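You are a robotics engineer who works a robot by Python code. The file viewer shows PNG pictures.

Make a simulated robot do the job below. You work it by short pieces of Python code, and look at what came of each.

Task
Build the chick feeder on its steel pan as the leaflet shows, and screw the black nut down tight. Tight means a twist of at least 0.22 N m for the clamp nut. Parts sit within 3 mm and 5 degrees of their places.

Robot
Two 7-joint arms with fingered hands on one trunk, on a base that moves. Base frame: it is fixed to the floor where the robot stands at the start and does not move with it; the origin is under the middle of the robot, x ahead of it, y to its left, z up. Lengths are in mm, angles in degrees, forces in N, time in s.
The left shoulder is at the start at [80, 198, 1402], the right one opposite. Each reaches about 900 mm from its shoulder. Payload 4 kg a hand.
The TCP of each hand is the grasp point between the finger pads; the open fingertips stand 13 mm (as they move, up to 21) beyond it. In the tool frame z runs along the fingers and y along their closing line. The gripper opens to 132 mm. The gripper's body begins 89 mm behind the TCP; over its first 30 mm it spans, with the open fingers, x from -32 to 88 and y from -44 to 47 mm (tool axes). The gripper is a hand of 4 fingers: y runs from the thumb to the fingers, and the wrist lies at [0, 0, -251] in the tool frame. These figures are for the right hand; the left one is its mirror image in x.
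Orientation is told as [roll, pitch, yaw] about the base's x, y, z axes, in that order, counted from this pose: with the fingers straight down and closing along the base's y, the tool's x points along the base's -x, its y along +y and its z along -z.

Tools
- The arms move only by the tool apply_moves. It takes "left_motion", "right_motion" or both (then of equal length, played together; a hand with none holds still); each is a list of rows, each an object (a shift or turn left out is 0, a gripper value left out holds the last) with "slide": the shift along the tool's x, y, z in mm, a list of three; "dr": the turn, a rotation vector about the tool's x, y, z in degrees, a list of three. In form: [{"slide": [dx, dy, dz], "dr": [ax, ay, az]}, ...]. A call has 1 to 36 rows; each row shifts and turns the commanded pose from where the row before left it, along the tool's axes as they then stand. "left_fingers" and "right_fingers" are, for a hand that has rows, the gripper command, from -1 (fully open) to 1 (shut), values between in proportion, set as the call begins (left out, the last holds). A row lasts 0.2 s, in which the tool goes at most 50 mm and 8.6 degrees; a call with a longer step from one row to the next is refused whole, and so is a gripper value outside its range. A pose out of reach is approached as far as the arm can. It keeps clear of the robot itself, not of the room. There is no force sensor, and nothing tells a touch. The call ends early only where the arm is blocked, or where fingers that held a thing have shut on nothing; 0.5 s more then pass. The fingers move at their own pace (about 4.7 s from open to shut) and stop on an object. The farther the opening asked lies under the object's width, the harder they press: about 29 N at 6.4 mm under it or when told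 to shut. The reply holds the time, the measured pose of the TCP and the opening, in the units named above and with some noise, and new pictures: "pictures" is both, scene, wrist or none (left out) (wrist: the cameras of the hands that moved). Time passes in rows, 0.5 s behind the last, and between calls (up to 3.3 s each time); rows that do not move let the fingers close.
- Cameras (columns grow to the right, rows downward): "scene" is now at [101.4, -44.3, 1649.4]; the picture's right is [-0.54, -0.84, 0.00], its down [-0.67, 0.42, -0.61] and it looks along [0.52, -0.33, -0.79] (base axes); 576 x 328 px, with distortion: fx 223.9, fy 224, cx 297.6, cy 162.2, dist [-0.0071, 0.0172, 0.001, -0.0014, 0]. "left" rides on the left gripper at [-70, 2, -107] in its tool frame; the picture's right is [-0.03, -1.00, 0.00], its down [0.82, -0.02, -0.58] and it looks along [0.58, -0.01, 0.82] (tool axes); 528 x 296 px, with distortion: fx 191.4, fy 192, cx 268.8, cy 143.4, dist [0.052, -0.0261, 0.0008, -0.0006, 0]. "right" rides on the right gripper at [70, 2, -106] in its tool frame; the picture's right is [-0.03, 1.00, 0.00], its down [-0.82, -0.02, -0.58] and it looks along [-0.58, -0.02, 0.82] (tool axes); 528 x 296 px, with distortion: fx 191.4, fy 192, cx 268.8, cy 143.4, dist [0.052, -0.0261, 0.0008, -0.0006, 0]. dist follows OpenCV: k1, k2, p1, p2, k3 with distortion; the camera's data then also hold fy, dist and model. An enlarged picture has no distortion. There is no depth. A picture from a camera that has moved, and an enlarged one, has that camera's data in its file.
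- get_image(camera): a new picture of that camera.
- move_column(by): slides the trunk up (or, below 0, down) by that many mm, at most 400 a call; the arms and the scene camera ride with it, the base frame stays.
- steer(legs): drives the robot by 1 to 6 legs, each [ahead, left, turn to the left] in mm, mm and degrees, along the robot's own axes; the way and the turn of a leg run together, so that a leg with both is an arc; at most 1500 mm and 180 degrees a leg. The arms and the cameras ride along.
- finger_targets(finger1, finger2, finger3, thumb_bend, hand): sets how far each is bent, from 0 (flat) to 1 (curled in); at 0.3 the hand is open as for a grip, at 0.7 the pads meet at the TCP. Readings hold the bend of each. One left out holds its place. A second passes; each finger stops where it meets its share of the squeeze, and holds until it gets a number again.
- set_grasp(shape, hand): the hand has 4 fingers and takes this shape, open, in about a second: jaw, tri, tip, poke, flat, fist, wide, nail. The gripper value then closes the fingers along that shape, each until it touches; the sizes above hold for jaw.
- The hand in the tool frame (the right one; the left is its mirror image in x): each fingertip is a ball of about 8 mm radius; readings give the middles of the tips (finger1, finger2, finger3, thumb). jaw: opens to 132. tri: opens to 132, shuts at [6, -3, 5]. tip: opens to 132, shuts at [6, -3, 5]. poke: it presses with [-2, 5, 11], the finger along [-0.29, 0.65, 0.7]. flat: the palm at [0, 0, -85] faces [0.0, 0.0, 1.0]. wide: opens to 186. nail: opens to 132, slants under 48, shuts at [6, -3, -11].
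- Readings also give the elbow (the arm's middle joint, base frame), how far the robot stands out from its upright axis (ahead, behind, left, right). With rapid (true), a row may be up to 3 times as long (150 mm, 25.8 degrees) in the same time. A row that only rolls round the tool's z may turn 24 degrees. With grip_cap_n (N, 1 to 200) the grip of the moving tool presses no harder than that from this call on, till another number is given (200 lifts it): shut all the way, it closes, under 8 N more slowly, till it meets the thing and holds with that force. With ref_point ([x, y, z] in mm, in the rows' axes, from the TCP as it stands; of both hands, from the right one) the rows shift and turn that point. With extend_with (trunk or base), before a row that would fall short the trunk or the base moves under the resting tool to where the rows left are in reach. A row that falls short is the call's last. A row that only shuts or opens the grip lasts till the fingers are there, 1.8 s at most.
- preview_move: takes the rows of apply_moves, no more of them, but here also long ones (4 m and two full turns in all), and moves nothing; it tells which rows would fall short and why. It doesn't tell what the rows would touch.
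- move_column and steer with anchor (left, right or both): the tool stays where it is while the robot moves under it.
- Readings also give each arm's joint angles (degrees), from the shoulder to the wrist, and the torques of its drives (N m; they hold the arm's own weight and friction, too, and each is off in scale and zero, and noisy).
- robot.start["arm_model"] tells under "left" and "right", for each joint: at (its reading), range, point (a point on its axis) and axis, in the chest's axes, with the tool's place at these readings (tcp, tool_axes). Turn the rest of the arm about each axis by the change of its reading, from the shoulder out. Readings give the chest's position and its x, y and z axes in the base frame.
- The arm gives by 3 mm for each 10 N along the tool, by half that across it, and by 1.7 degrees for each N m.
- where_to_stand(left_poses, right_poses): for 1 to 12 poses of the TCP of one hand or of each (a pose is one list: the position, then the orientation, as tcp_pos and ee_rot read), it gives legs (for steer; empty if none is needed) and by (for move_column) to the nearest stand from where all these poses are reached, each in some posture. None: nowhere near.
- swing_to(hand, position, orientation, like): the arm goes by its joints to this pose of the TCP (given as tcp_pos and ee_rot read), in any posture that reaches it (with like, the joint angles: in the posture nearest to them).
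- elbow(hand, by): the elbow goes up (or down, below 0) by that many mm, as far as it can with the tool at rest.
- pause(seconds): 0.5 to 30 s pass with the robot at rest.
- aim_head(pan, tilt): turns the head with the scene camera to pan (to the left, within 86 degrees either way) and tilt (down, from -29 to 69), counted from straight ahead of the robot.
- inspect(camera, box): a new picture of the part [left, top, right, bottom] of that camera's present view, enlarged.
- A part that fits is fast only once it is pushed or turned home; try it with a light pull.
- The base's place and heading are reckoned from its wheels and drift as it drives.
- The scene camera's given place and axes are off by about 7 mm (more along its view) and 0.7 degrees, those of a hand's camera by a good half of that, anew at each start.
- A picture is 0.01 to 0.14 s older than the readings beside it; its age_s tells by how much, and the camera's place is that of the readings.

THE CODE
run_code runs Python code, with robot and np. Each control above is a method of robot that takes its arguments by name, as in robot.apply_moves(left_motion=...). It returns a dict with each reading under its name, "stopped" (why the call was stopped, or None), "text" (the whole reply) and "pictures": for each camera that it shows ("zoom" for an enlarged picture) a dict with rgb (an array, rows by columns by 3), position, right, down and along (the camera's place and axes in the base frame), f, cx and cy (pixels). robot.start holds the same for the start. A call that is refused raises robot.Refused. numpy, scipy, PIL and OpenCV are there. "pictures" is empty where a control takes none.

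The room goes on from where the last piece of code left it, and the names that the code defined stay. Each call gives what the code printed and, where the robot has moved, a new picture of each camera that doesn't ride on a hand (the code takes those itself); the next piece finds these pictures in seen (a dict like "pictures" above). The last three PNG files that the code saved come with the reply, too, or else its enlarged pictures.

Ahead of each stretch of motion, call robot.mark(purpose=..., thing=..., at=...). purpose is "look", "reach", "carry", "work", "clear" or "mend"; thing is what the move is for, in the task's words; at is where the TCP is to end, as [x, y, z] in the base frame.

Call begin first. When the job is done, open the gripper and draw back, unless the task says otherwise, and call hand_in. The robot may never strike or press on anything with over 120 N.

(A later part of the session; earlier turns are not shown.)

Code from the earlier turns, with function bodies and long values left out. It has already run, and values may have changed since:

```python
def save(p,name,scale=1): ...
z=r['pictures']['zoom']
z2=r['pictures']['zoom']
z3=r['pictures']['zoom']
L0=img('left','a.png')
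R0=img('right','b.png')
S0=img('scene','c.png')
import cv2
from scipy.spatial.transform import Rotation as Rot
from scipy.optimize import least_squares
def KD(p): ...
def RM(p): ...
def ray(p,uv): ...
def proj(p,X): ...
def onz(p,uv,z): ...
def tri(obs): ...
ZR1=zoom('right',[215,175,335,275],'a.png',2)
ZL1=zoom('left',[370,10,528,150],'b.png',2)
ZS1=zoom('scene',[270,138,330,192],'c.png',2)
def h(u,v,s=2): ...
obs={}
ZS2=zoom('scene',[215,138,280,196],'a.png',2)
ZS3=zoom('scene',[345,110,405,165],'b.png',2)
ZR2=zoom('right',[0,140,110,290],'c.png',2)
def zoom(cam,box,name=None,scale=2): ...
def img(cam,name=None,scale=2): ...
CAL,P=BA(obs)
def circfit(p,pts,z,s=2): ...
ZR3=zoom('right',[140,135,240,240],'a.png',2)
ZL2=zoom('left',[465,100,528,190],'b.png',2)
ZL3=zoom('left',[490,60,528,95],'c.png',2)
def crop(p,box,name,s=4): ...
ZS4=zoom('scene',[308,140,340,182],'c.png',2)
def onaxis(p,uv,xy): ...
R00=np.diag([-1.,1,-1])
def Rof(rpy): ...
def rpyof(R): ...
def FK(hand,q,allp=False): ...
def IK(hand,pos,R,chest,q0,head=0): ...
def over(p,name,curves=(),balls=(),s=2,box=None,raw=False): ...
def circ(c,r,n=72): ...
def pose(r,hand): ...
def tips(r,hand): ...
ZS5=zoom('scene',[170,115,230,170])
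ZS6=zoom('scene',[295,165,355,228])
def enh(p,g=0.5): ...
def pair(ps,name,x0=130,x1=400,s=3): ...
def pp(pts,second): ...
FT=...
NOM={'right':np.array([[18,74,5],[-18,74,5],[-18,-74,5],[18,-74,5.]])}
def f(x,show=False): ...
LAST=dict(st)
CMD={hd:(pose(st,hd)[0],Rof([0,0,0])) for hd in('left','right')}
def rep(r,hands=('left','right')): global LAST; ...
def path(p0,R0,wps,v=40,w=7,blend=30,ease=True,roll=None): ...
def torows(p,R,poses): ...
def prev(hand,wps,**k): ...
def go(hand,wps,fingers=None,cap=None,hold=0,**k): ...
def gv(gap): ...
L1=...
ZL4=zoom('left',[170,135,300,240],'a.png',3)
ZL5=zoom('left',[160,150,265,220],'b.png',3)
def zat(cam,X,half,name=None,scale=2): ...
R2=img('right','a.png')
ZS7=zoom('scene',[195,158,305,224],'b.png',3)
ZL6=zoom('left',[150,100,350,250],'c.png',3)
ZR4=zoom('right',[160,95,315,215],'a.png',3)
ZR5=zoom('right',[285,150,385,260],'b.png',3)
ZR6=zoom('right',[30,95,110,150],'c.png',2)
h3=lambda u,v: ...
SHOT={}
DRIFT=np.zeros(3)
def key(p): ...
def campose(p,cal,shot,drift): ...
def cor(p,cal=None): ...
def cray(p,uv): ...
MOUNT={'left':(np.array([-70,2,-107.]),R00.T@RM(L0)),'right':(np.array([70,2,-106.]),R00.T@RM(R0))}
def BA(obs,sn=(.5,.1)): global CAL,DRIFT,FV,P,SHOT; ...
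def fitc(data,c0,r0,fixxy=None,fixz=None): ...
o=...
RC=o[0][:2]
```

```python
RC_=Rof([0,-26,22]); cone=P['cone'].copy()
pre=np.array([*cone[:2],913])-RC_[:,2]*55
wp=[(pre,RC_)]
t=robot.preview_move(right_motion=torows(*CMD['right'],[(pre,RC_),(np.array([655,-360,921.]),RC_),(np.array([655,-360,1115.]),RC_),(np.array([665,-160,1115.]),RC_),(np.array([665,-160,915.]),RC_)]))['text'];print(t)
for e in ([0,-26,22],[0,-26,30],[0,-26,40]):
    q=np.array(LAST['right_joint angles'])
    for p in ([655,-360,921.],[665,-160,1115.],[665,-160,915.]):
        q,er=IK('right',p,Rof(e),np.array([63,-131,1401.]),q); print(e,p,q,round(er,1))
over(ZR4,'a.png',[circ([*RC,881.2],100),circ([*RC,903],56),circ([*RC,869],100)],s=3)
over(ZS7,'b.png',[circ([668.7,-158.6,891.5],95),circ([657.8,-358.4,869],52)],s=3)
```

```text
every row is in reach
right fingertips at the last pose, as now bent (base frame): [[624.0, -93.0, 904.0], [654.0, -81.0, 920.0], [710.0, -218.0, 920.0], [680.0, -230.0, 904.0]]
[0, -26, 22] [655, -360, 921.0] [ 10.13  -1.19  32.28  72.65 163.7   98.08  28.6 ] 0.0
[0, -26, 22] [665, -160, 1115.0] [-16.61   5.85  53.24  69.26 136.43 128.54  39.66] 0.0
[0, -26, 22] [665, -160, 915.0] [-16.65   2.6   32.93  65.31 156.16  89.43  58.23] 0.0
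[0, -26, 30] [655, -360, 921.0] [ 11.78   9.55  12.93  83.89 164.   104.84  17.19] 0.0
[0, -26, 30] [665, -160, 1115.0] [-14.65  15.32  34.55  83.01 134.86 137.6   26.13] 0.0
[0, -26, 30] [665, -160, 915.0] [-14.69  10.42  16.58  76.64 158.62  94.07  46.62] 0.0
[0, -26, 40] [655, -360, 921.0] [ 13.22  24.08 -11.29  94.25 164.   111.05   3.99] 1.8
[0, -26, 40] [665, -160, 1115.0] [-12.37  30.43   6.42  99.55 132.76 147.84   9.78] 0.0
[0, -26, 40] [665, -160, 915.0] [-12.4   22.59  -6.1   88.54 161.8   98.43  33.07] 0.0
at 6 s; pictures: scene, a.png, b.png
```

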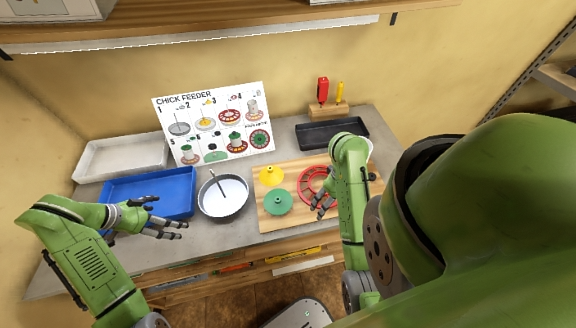

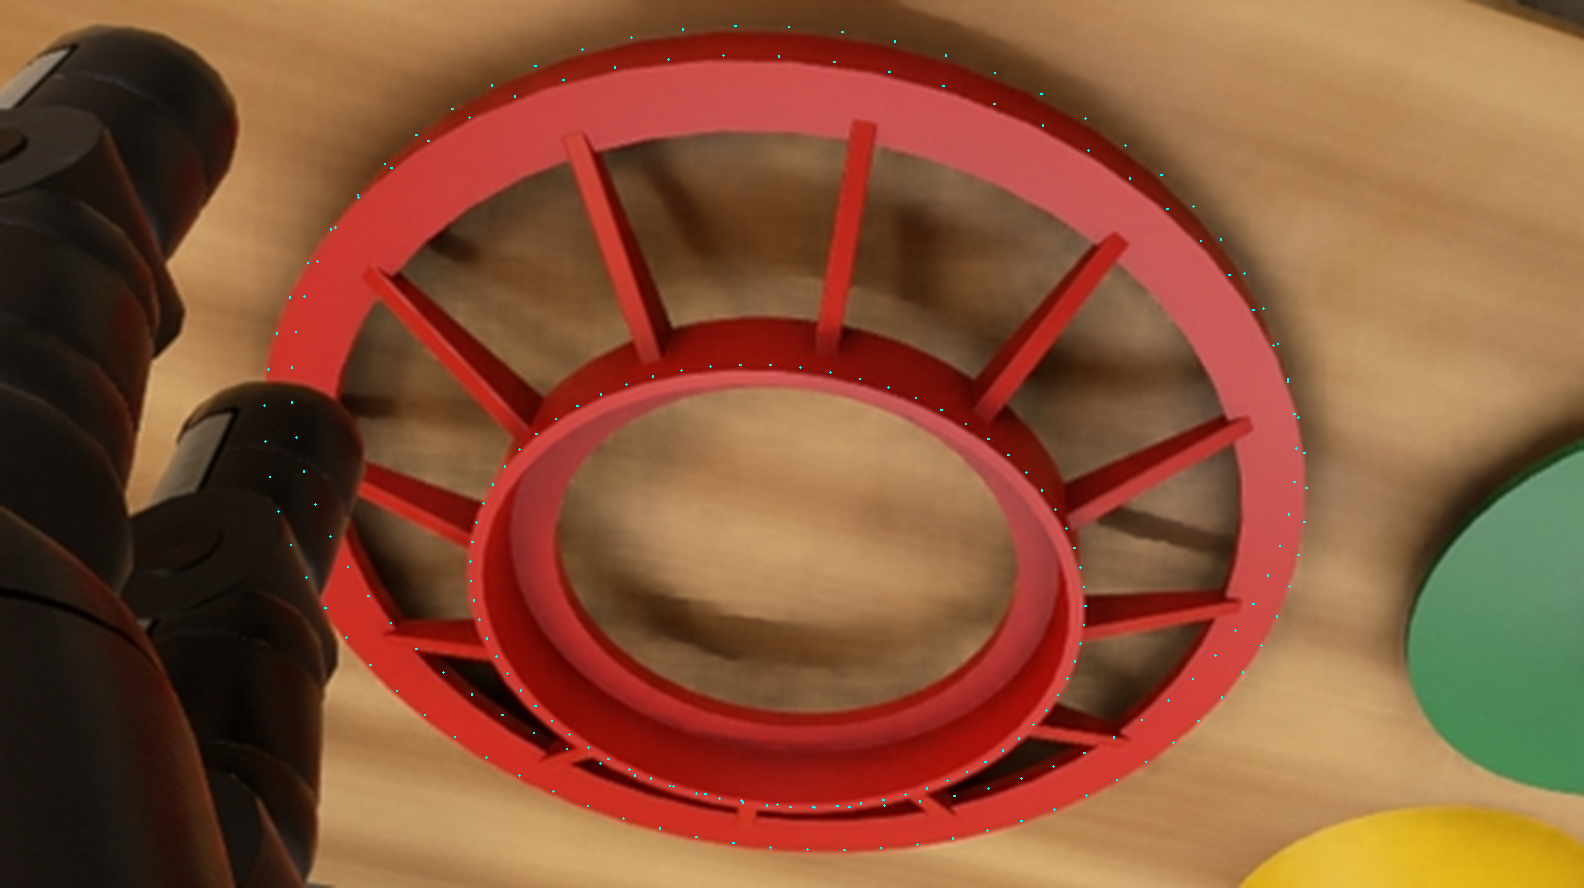

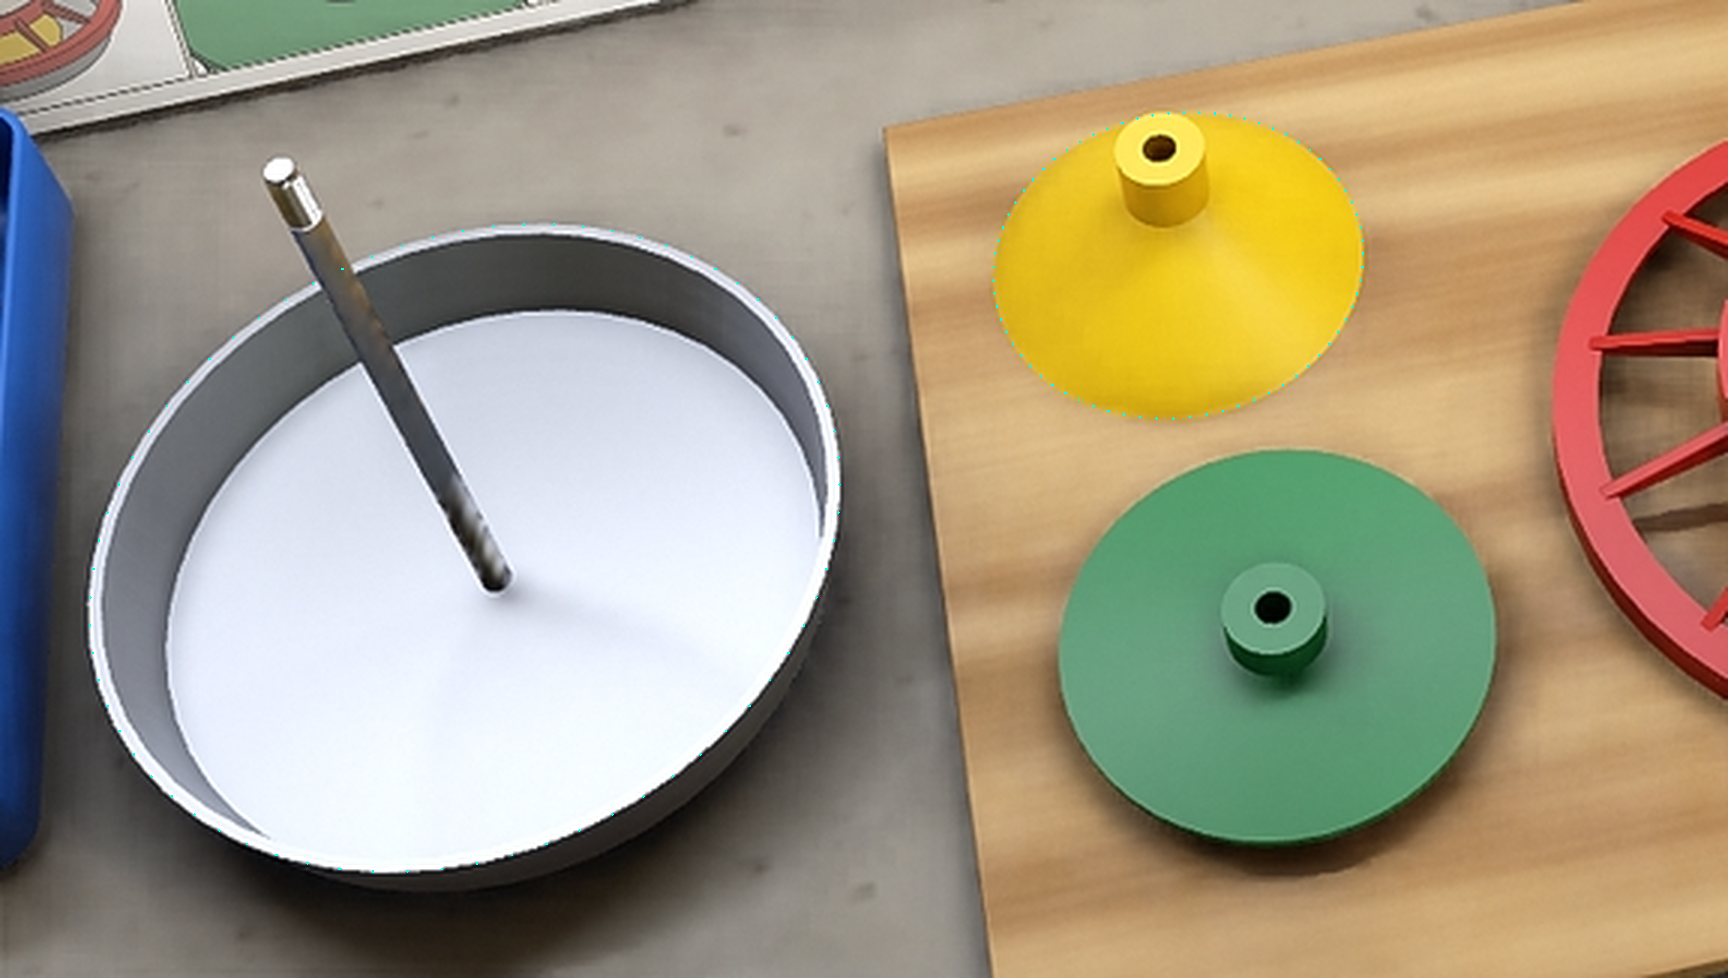

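```python
RC_=Rof([0,-26,15])
pre=np.array([*cone[:2],913])-RC_[:,2]*60
CMD['right']=(np.array([382.,-457.5,986.8]),Rof([0,0,0.1]))
robot.mark(purpose='reach',thing='yellow cone',at=[654,-359,921])
r=robot.set_grasp(shape='tri',hand='right'); rep(r,['right'])
r=go('right',[(pre,RC_)],fingers=gv(48),v=28)
print(r['right_bend'])
R3=img('right','a.png')
```

```text
t 7.3 stopped None chest [60.9, -127.2, 1400.7]
right [381.8, -454.6, 987.7] [0.1, 0.0, 0.1] | cmd [ 382.  -457.5  986.8] [0.  0.  0.1] gap 131.7
   q [28.7, -40.1, 61.1, 96.7, 107.1, 162.6, -11.6] tau [0.37, 3.22, 8.79, 4.74, 0.05, -0.12, 0.08]
   tips [[18.1, 74.1, 5.0], [-17.7, 74.4, 5.0], [-17.9, -73.9, 4.8], [17.5, -72.8, 5.3]]
t 10.7 stopped None chest [62.5, -127.7, 1401.4]
right [629.5, -361.5, 967.0] [0.2, -25.9, 15.2] | cmd [ 632.43 -365.17  966.93] [ -0. -26.  15.] gap 47.7
   q [10.0, -4.2, 30.9, 88.1, 154.8, 110.8, 31.4] tau [0.68, 8.75, 9.89, 5.98, 0.15, -0.25, -0.02]
   tips [[18.4, 31.0, 5.6], [-18.1, 31.5, 5.9], [-17.3, -30.6, 5.3], [18.0, -32.4, 5.6]]
[0.56, 0.56, 0.56, 0.55]
at 11 s; pictures: scene, a.png
```

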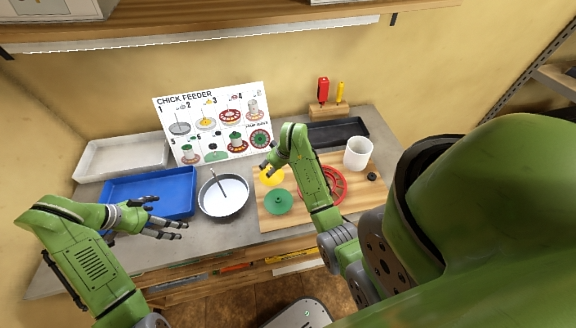

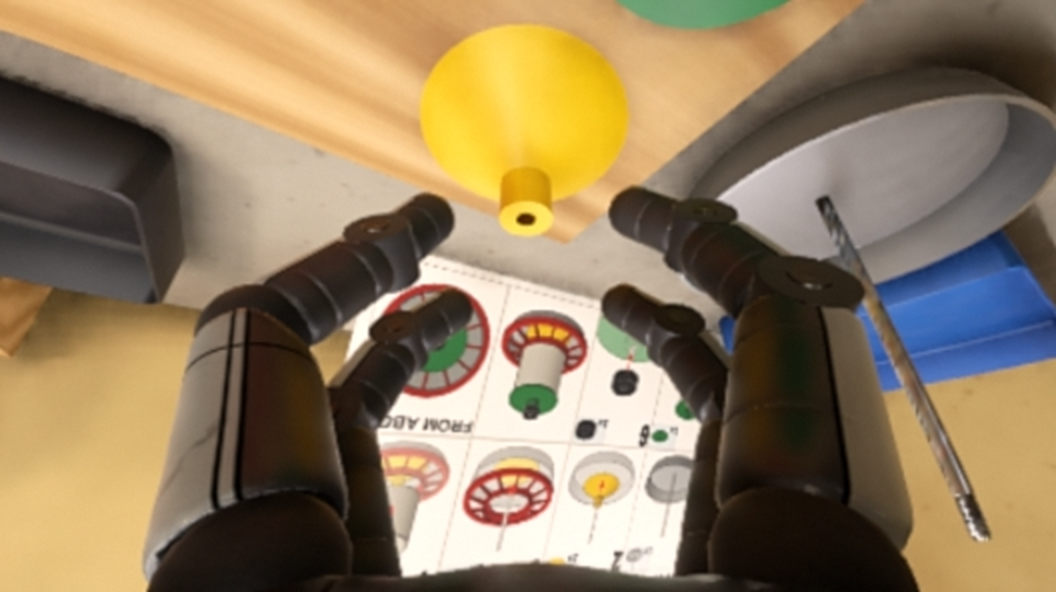

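```python
def toolpose(p):
    o,Mm=MOUNT[p['cam']]; s=SHOT.get(key(p),np.zeros(6)); M=RM(p); pos=p['position']+M@s[:3]; M=M@Rot.from_rotvec(np.radians(s[3:])).as_matrix()
    R=M@Mm.T; return pos-R@o,R
for p in (R0,R2,R3): t=toolpose(p); print(t[0],rpyof(t[1]))
ZR7=zoom('right',[190,80,340,170],'a.png',3)
tp,tR=toolpose(ZR7); over(enh(ZR7,.7),'a.png',[circ(P['cone'],12,24)],[(tp+tR@np.array(t),8) for t in LAST['right_fingertips']],s=3)
ZR8=zoom('right',[455,235,515,280],'b.png',2)
ZR9=zoom('right',[385,80,445,125],'c.png',2)
```

```text
[ 321.2  -328.46  987.22] [0.   0.02 0.03]
[ 382.36 -457.4   986.51] [0.16 0.12 0.25]
[ 630.02 -362.87  968.53] [ -0.1  -25.9   15.41]
at 11 s; pictures: a.png, b.png, c.png
```

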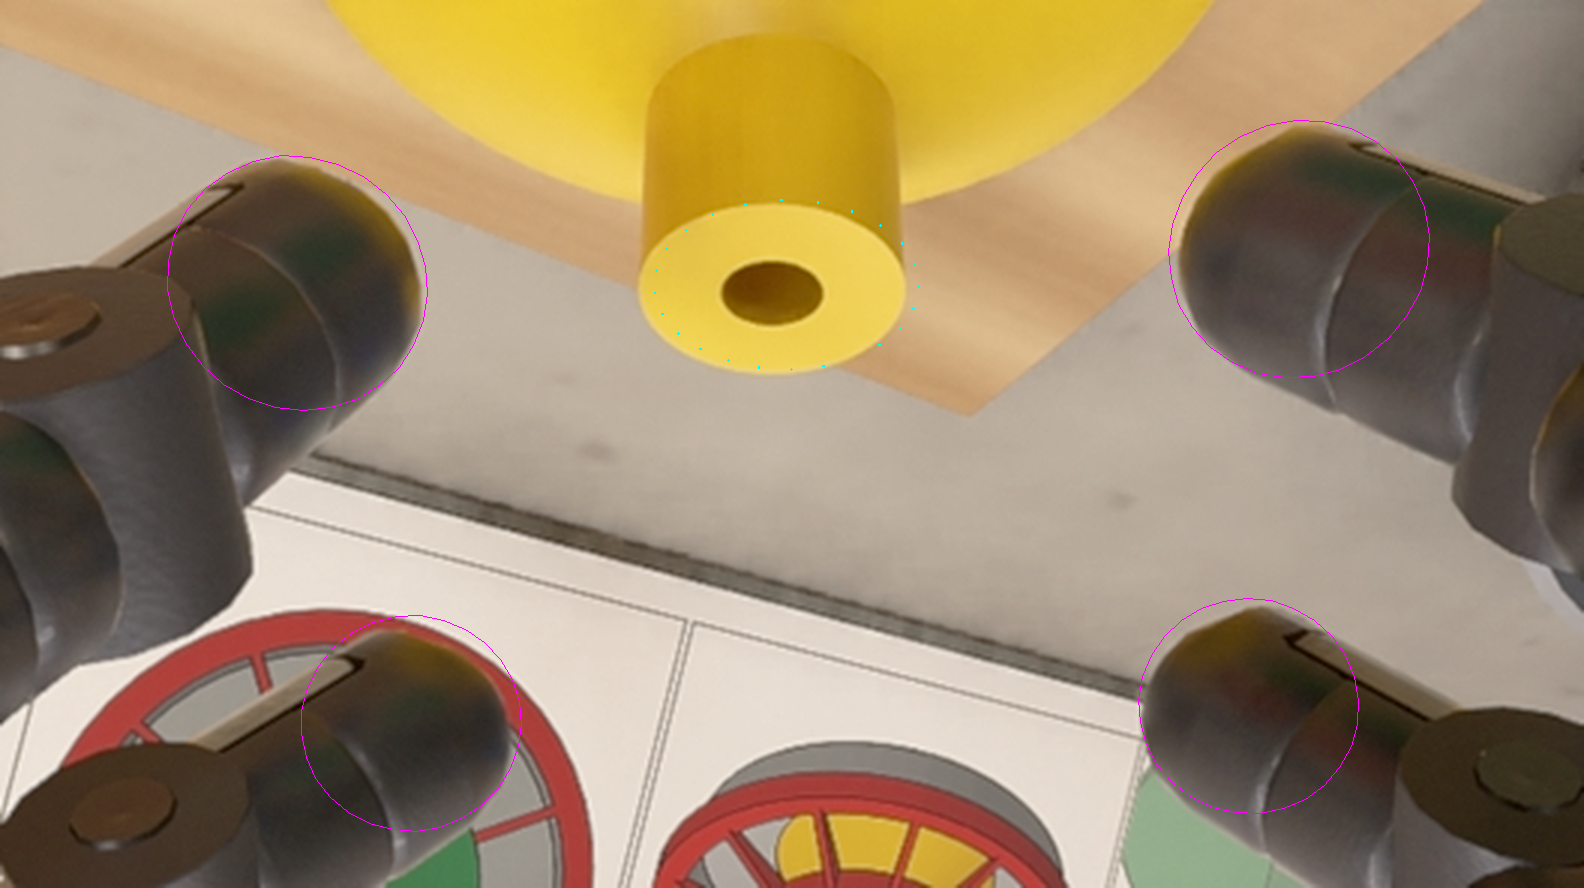

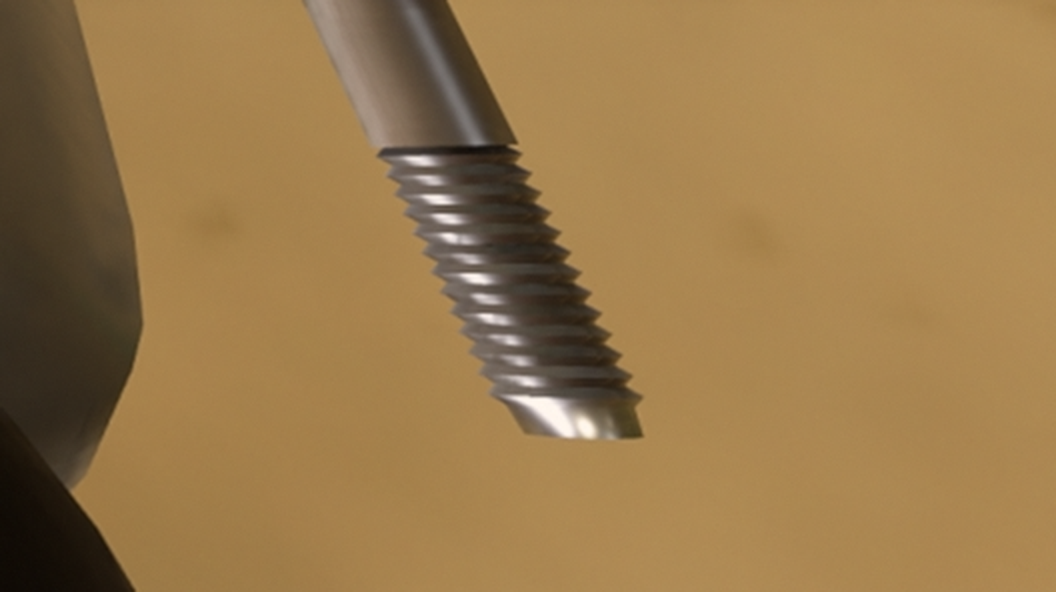

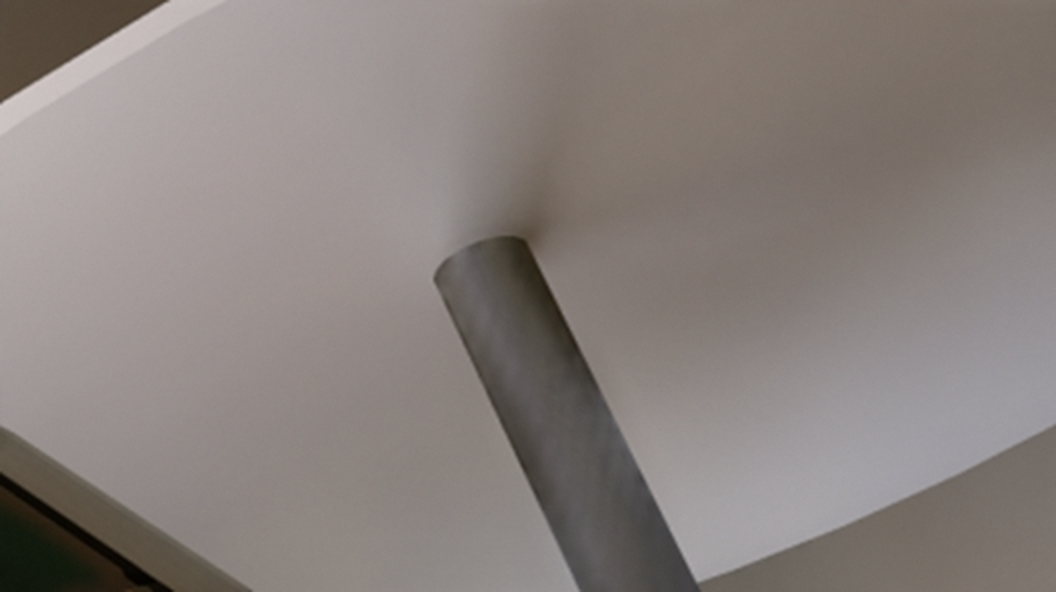

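```python
obs['cone'].append((ZR7,h3(772,293))); obs['bc'].append((ZR7,h3(972,417)))
obs['rodtip'].append((ZR8,h(584,435))); obs['rodbase'].append((ZR9,h(481,261)))
BA(obs)
tp,tR=toolpose(ZR7); print(tp,rpyof(tR)); print('cone in tool',tR.T@(P['cone']-tp))
print(onz(cor(ZR7),h3(772,293),P['cone'][2]))
```

```text
cost 15.0 drift [-0.4  -0.65  0.07] fv [ 0.05 -0.74  0.18]
left [ 1.8   2.67  9.18 -0.03  0.2   0.26] [0.51 0.91 1.2  0.1  0.11 0.1 ]
right [ 0.77  0.81  0.56  0.18 -0.01  0.21] [0.57 0.99 1.21 0.13 0.13 0.1 ]
scene [ 0.91  7.93 -2.49 -0.37  0.07  0.21] [2.69 2.58 2.19 0.17 0.18 0.13]
   right [ 251.1 -326.6 1093.3] [ 0.1   0.08  0.09  0.01  0.03 -0.04]
   left [ 712.    10.9 1176.5] [ 0.13  0.05 -0.17 -0.02  0.08  0.04]
   scene [ 101.4  -44.3 1649.4] [-0.02 -0.01 -0.05 -0.   -0.01  0.  ]
   left [ 511.1  250.3 1061.9] [-0.18  0.1  -0.11  0.01 -0.06  0.02]
   scene [ 161.3 -173.7 1649.3] [ 0.03  0.06  0.05 -0.01  0.01  0.  ]
   left [ 570.5  121.  1062.2] [ 0.1  -0.1   0.05  0.01  0.01 -0.04]
   right [ 312.6 -455.9 1092.7] [-0.25  0.02 -0.04 -0.02 -0.04  0.02]
   right [ 524.1 -389.8 1033.3] [ 0.25 -0.16  0.11  0.03  0.01  0.05]
cone [ 658.11 -359.27  923.03] [0.78 0.63 1.25] [0.3 0.3 0.2 0.4 0.6 0.2 0.3 0.3]
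lid [ 534.99 -322.56  895.03] [0.75 0.61 1.28] [0.7 0.8 0.6 0.5 0.4 0.4 0.7]
rodtip [ 668.93 -159.23 1050.3 ] [0.65 0.71 1.27] [0.1 0.3 0.6 0.5 0.4 0.1]
rodbase [ 668.98 -159.3   863.58] [0.72 0.7  1.26] [0.8 0.2 0.3 0.5 0.2 0.3 0.5]
bc [ 745.74 -309.33  868.06] [1.03 0.77 1.29] [1.  0.6 0.4 0.3 0.3 0.6]
bc2 [ 464.1  -209.27  867.71] [0.95 0.89 1.31] [1.8 0.4 0.5]
nut [ 423.1  -699.82  889.44] [1.21 1.83 1.75] [0.4 0.5 0.2 0.1]
s17 [ 589.63 -478.19  881.75] [1.04 1.07 1.62] [0.1 0.1 0.2]
s47 [ 565.26 -437.99  881.33] [0.97 0.81 1.48] [0.5 0.5 0.2 0.8]
s77 [ 524.09 -415.4   881.43] [0.94 0.74 1.46] [0.1 0.1 0.8 0.9 0.9]
s107 [ 477.   -416.23  881.61] [0.97 0.75 1.5 ] [0.9 0.4 0.2 0.5]
[ 629.94 -362.6   968.28] [ -0.05 -25.87  15.38]
cone in tool [-5.49 -4.21 52.96]
[ 658.16 -359.31  923.03]
at 11 s; pictures: none, as the robot has not moved
```

```python
CMD['right']=(tp.copy(),Rof([0.03,-25.9,15.3]))
RG=Rof([0,-18,15]); gp=np.array([-18,0.2,5.3])
G=np.array([658.15,-359.3,914.])-RG@gp
r=go('right',[(G+[0,0,18],RG,25),(G,RG,12)],fingers=gv(38))
ZR10=zoom('right',[205,95,330,185])
tp,tR=toolpose(ZR10); print(tp,rpyof(tR))
over(enh(ZR10,.7),'a.png',[circ(P['cone'],12,24)],[(tp+tR@np.array(t),8) for t in LAST['right_fingertips']],s=2)
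ZL7=zat('left',[650,-359,915],25); over(enh(ZL7,.7),'b.png',[circ(P['cone'],12,24)],[(tp+tR@np.array(t),8) for t in LAST['right_fingertips']],s=2)
print(tp+tR@gp,ZL7['position'],ZL7['along'].tolist(),ZL6['along'].tolist())
```

```text
t 12.3 stopped None chest [62.7, -127.7, 1401.4]
right [640.5, -362.9, 912.9] [-0.2, -18.2, 15.0] | cmd [ 640.08 -364.35  913.48] [  0. -18.  15.] gap 37.6
   q [8.0, 3.4, 25.8, 76.6, 152.4, 107.7, 33.8] tau [1.11, 10.02, 9.51, 5.68, 0.23, -0.35, 0.05]
   tips [[18.2, 27.3, 5.4], [-18.4, 26.8, 4.4], [-18.3, -26.6, 5.7], [18.3, -27.3, 5.7]]
[ 640.1  -362.84  913.53] [ -0.21 -18.23  15.17]
[ 658.16 -357.75  914.13] [ 569.9  124.7 1061.3] [0.3268, -0.8402, -0.4327] [0.3265, -0.8397, -0.4338]
at 12 s; pictures: scene, a.png, b.png
```

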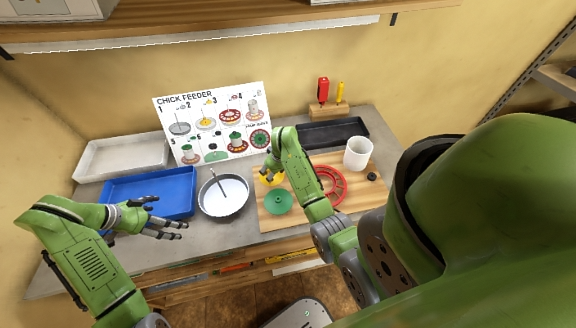

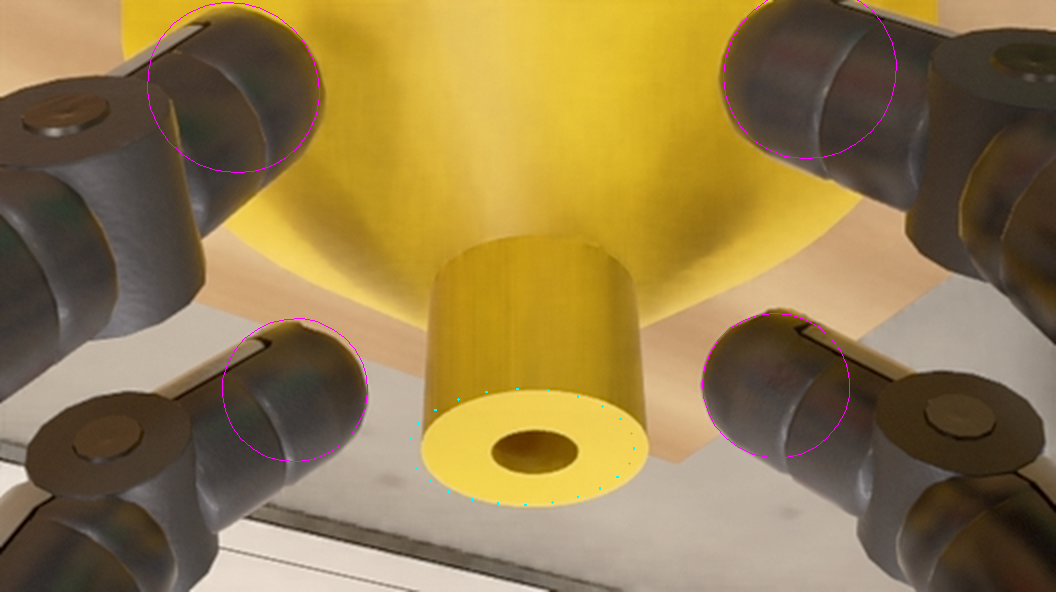

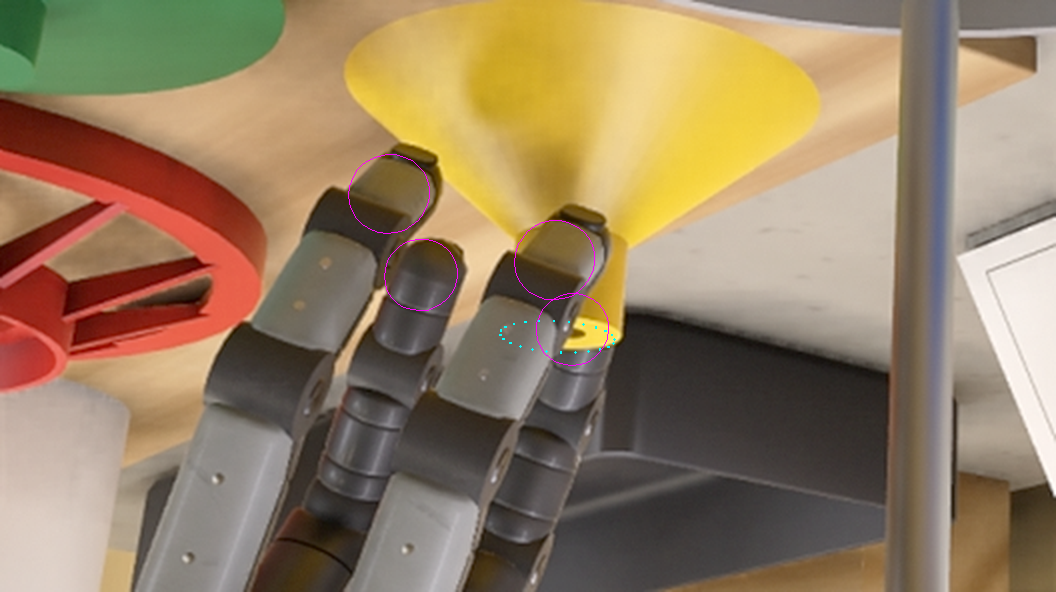

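```python
FIX={'left':cor(ZL6),'scene':cor(ZS7)}
_cor=cor
def cor(p,cal=None):
    if 'fix' in p:
        q={k:v for k,v in p.items() if k!='_M'}; q['position']=p['fix'][0]; q['right'],q['down'],q['along']=p['fix'][1].T; return q
    return _cor(p,cal)
def camfrom(hd,tp,tR):
    o,Mm=MOUNT[hd]; c=CAL[hd]; return tp+tR@(o+Mm@c[:3]),tR@Mm@Rot.from_rotvec(np.radians(c[3:])).as_matrix()
def tag(p):
    c=p['cam']
    p['fix']=(FIX[c]['position'].copy(),RM(FIX[c])) if c in FIX else camfrom(c,*CMD[c])
    p['cmd']=(CMD['right'][0].copy(),CMD['right'][1].copy()); return p
def zoom(cam,box,name=None,scale=2):
    r=robot.inspect(camera=cam,box=[int(round(b)) for b in box]); z=dict(r['pictures']['zoom']); z['cam']=cam; tag(z)
    if name: save(z,name,scale)
    return z
def img(cam,name=None,scale=2):
    r=robot.get_image(camera=cam); p=dict(r['pictures'][cam]); p['cam']=cam; tag(p)
    if name: save(p,name,scale)
    return p
tag(ZR10); print(onz(cor(ZR10),h(535,451),923.03))
r=go('right',[],fingers=gv(17),cap=18,hold=1)
ZR11=zoom('right',[205,95,330,185],'a.png')
ZL8=zat('left',[650,-359,915],25,'b.png')
print(r['text'])
```

```text
[ 657.61 -359.51  923.03]
t 13.4 stopped None chest [62.6, -127.7, 1401.4]
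right [641.3, -363.6, 912.9] [-0.2, -18.3, 14.9] | cmd [ 640.08 -364.35  913.48] [  0. -18.  15.] gap 17.7
   q [8.0, 3.3, 25.8, 76.7, 152.5, 107.6, 33.8] tau [0.31, 10.34, 10.23, 5.76, 0.17, -0.24, 0.01]
   tips [[18.2, 16.6, 4.3], [-17.5, 17.2, 6.3], [-17.1, -18.6, 6.2], [17.8, -15.4, 4.9]]
time: 13.4
left_tcp_pos: [610.7, 17.4, 1004.4]
left_ee_rot: [0.0, 29.1, 110.3]
left_finger_gap: 132.0
left_shape: jaw
left_bend: [0.3, 0.3, 0.3, 0.3]
left_fingertips: [[-17.5, 73.9, 5.1], [18.2, 74.2, 4.0], [17.5, -74.3, 5.4], [-17.7, -74.0, 4.4]]
left_joint angles: [8.2, 24.3, -7.7, 104.6, 153.0, 144.9, -31.9]
left_joint torques: [-0.37, 13.33, 7.64, 4.3, 0.5, 0.25, 0.13]
left_elbow: [289.3, 92.0, 1097.3]
right_tcp_pos: [641.3, -363.6, 912.9]
right_ee_rot: [-0.2, -18.3, 14.9]
right_finger_gap: 17.7
right_shape: tri
right_bend: [0.65, 0.64, 0.64, 0.65]
right_fingertips: [[18.2, 16.6, 4.3], [-17.5, 17.2, 6.3], [-17.1, -18.6, 6.2], [17.8, -15.4, 4.9]]
right_joint angles: [8.0, 3.3, 25.8, 76.7, 152.5, 107.6, 33.8]
right_joint torques: [0.31, 10.34, 10.23, 5.76, 0.17, -0.24, 0.01]
right_elbow: [261.1, -340.7, 1106.5]
right joints allow a turn about the tool's z of: [140.0, -210.0]
trunk travel left (down, up): [-811.0, 29.0]
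robot x, y, heading: [60.4, -130.7, 0.3]
stands out: [640.0, 275.0, 315.0, 316.0]
chest position: [62.6, -127.7, 1401.4]
chest axes: [[1.0, 0.0028, -0.0025], [-0.0028, 1.0, 0.0], [0.0025, 0.0, 1.0]]
head pan, tilt: [-32.4, 51.9]
at 13 s; pictures: scene, a.png, b.png
```

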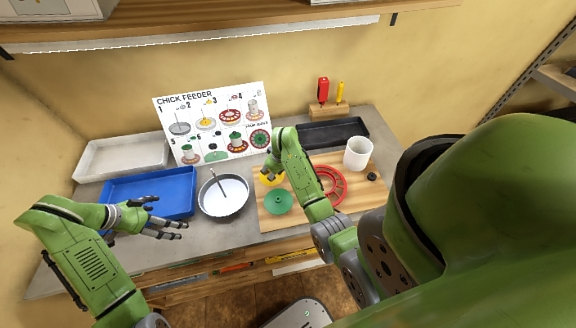

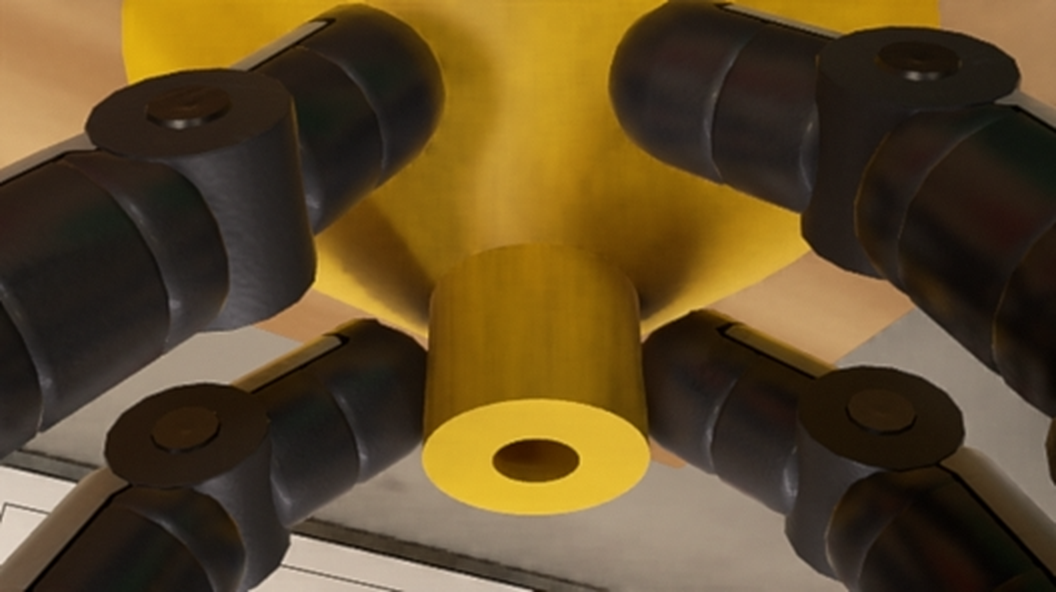

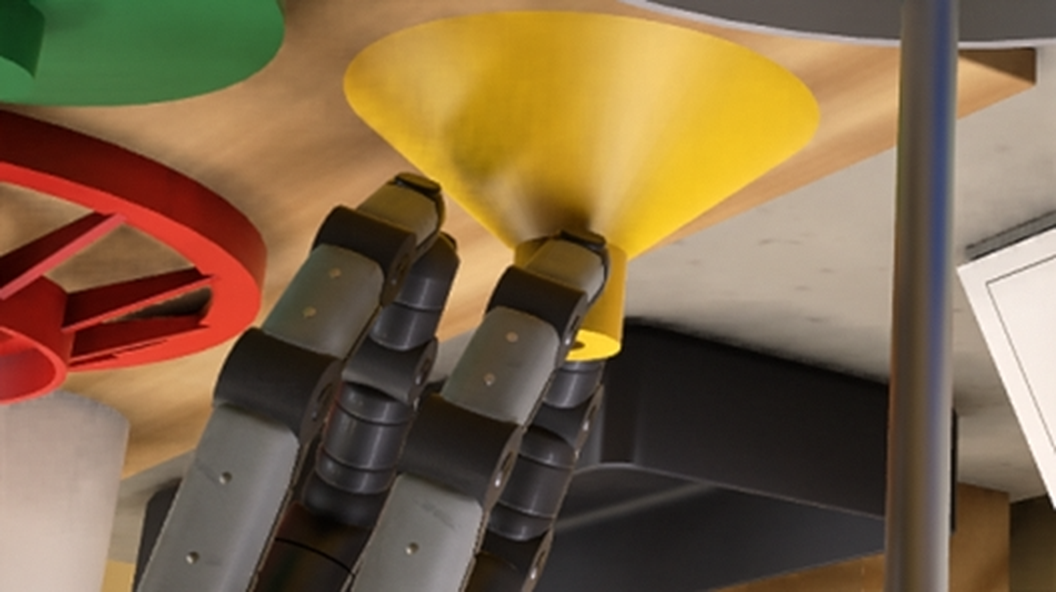

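```python
ROD=np.array([668.95,-159.25]); TIP=1050.3
dxy=ROD-np.array([658.0,-359.35]); dz=TIP+9-868.2
T1=G+[*dxy,dz]
robot.mark(purpose='carry',thing='yellow cone',at=list(G+[*dxy,-4.5]))
r=go('right',[(G+[0,0,30],None,15),(G+[dxy[0]*.4,dxy[1]*.45,dz+8],None,35),(T1+[0,-15,8],None,30),(T1,None,12)])
ZR12=zoom('right',[205,95,330,185],'a.png')
R4=img('right','b.png')
ZL9=zoom('left',[205,215,310,296]); over(ZL9,'c.png',[circ([*ROD,TIP+9],52),circ([*ROD,TIP],3,8)],s=3)
```

```text
t 16.9 stopped None chest [62.7, -126.4, 1401.9]
right [651.8, -164.0, 1104.7] [0.1, -18.1, 14.7] | cmd [ 651.03 -164.25 1104.58] [ -0. -18.  15.] gap 17.8
   q [-17.6, 12.8, 44.7, 72.2, 120.8, 145.6, 34.3] tau [0.34, 13.51, 11.25, 5.24, 0.13, -0.33, 0.1]
   tips [[18.2, 16.6, 4.3], [-18.0, 17.2, 5.3], [-18.2, -17.2, 4.7], [17.8, -15.4, 4.9]]
at 17 s; pictures: scene, a.png, b.png, c.png
```

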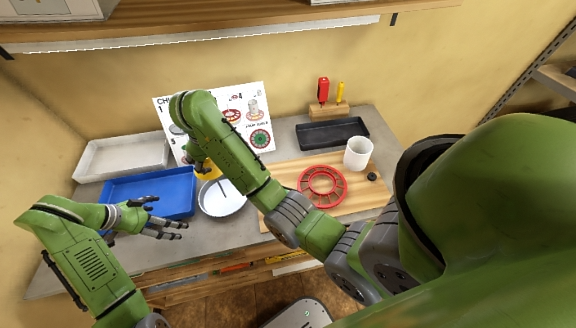

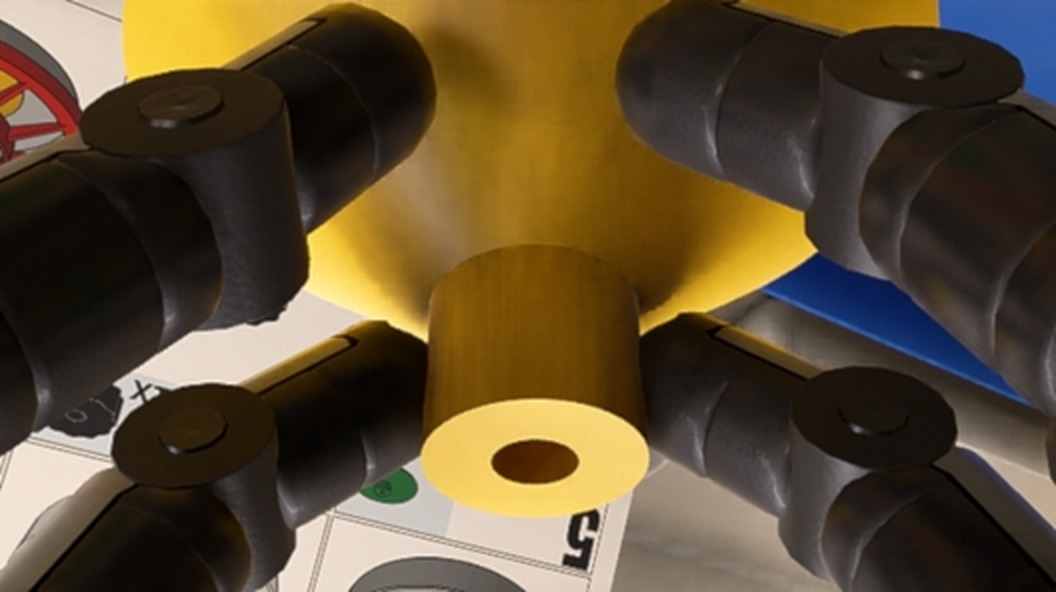

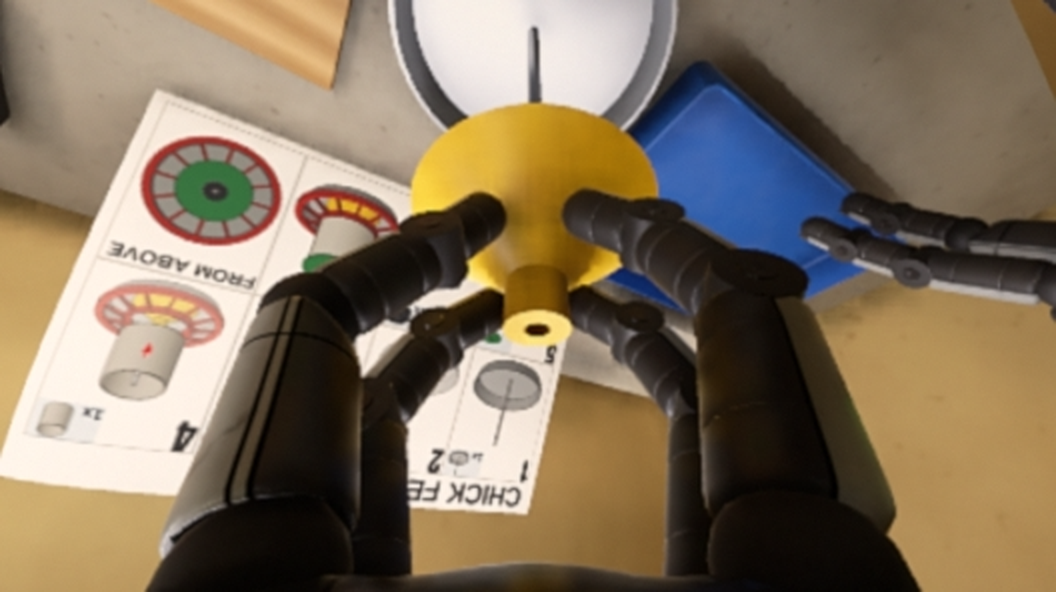

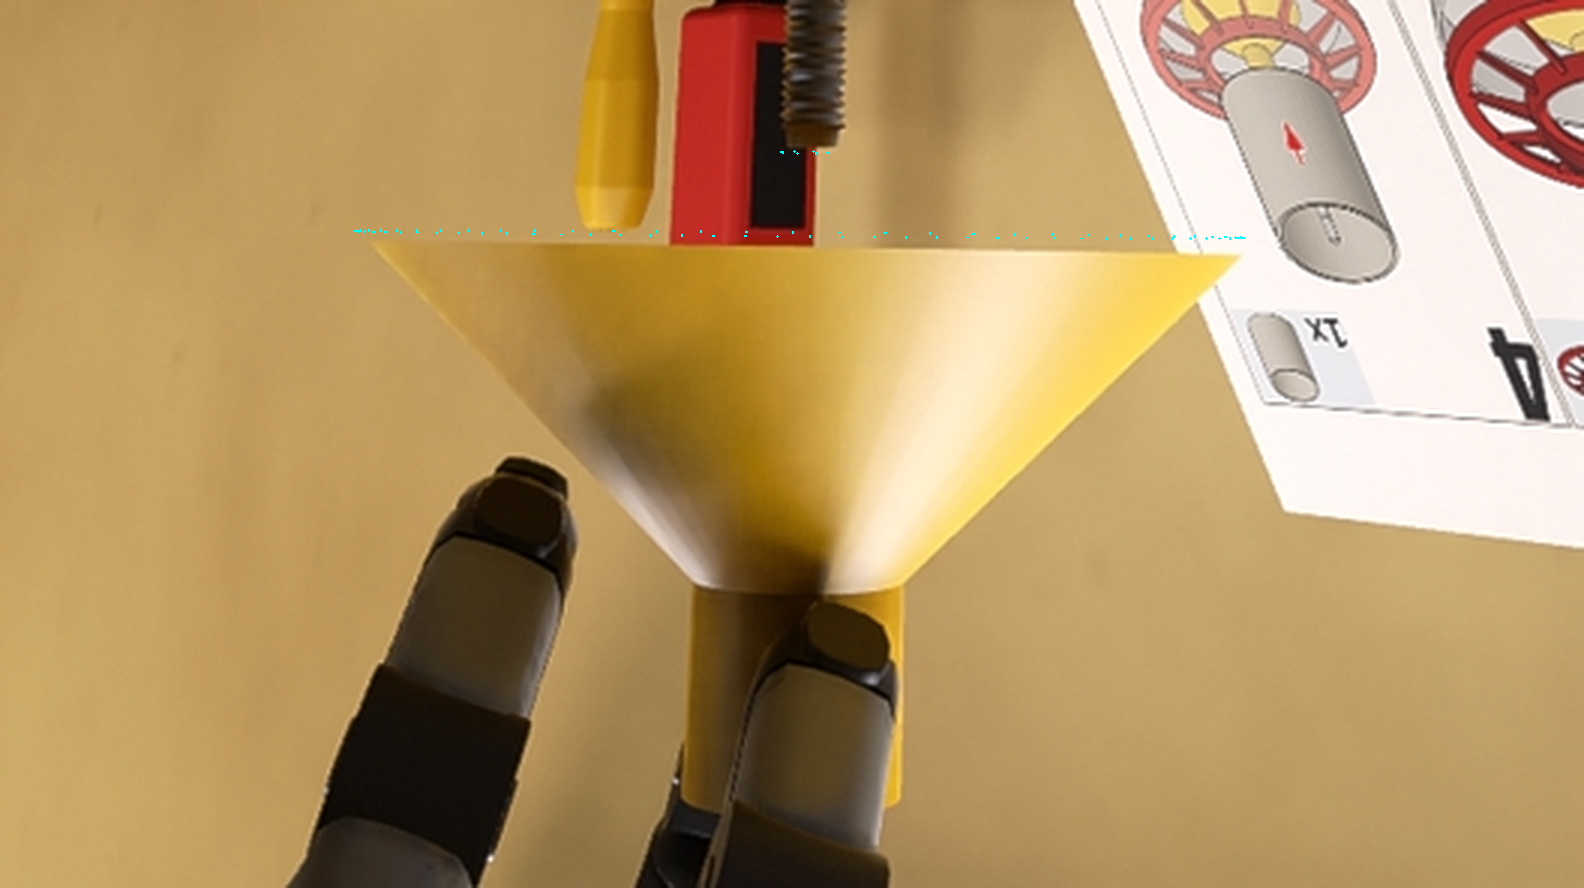

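```python
ZR13=zoom('right',[200,5,335,125]); save(ZR13,'a.png',3)
ZS8=zoom('scene',[185,150,245,200],'b.png',2)
```

```text
at 17 s; pictures: a.png, b.png
```

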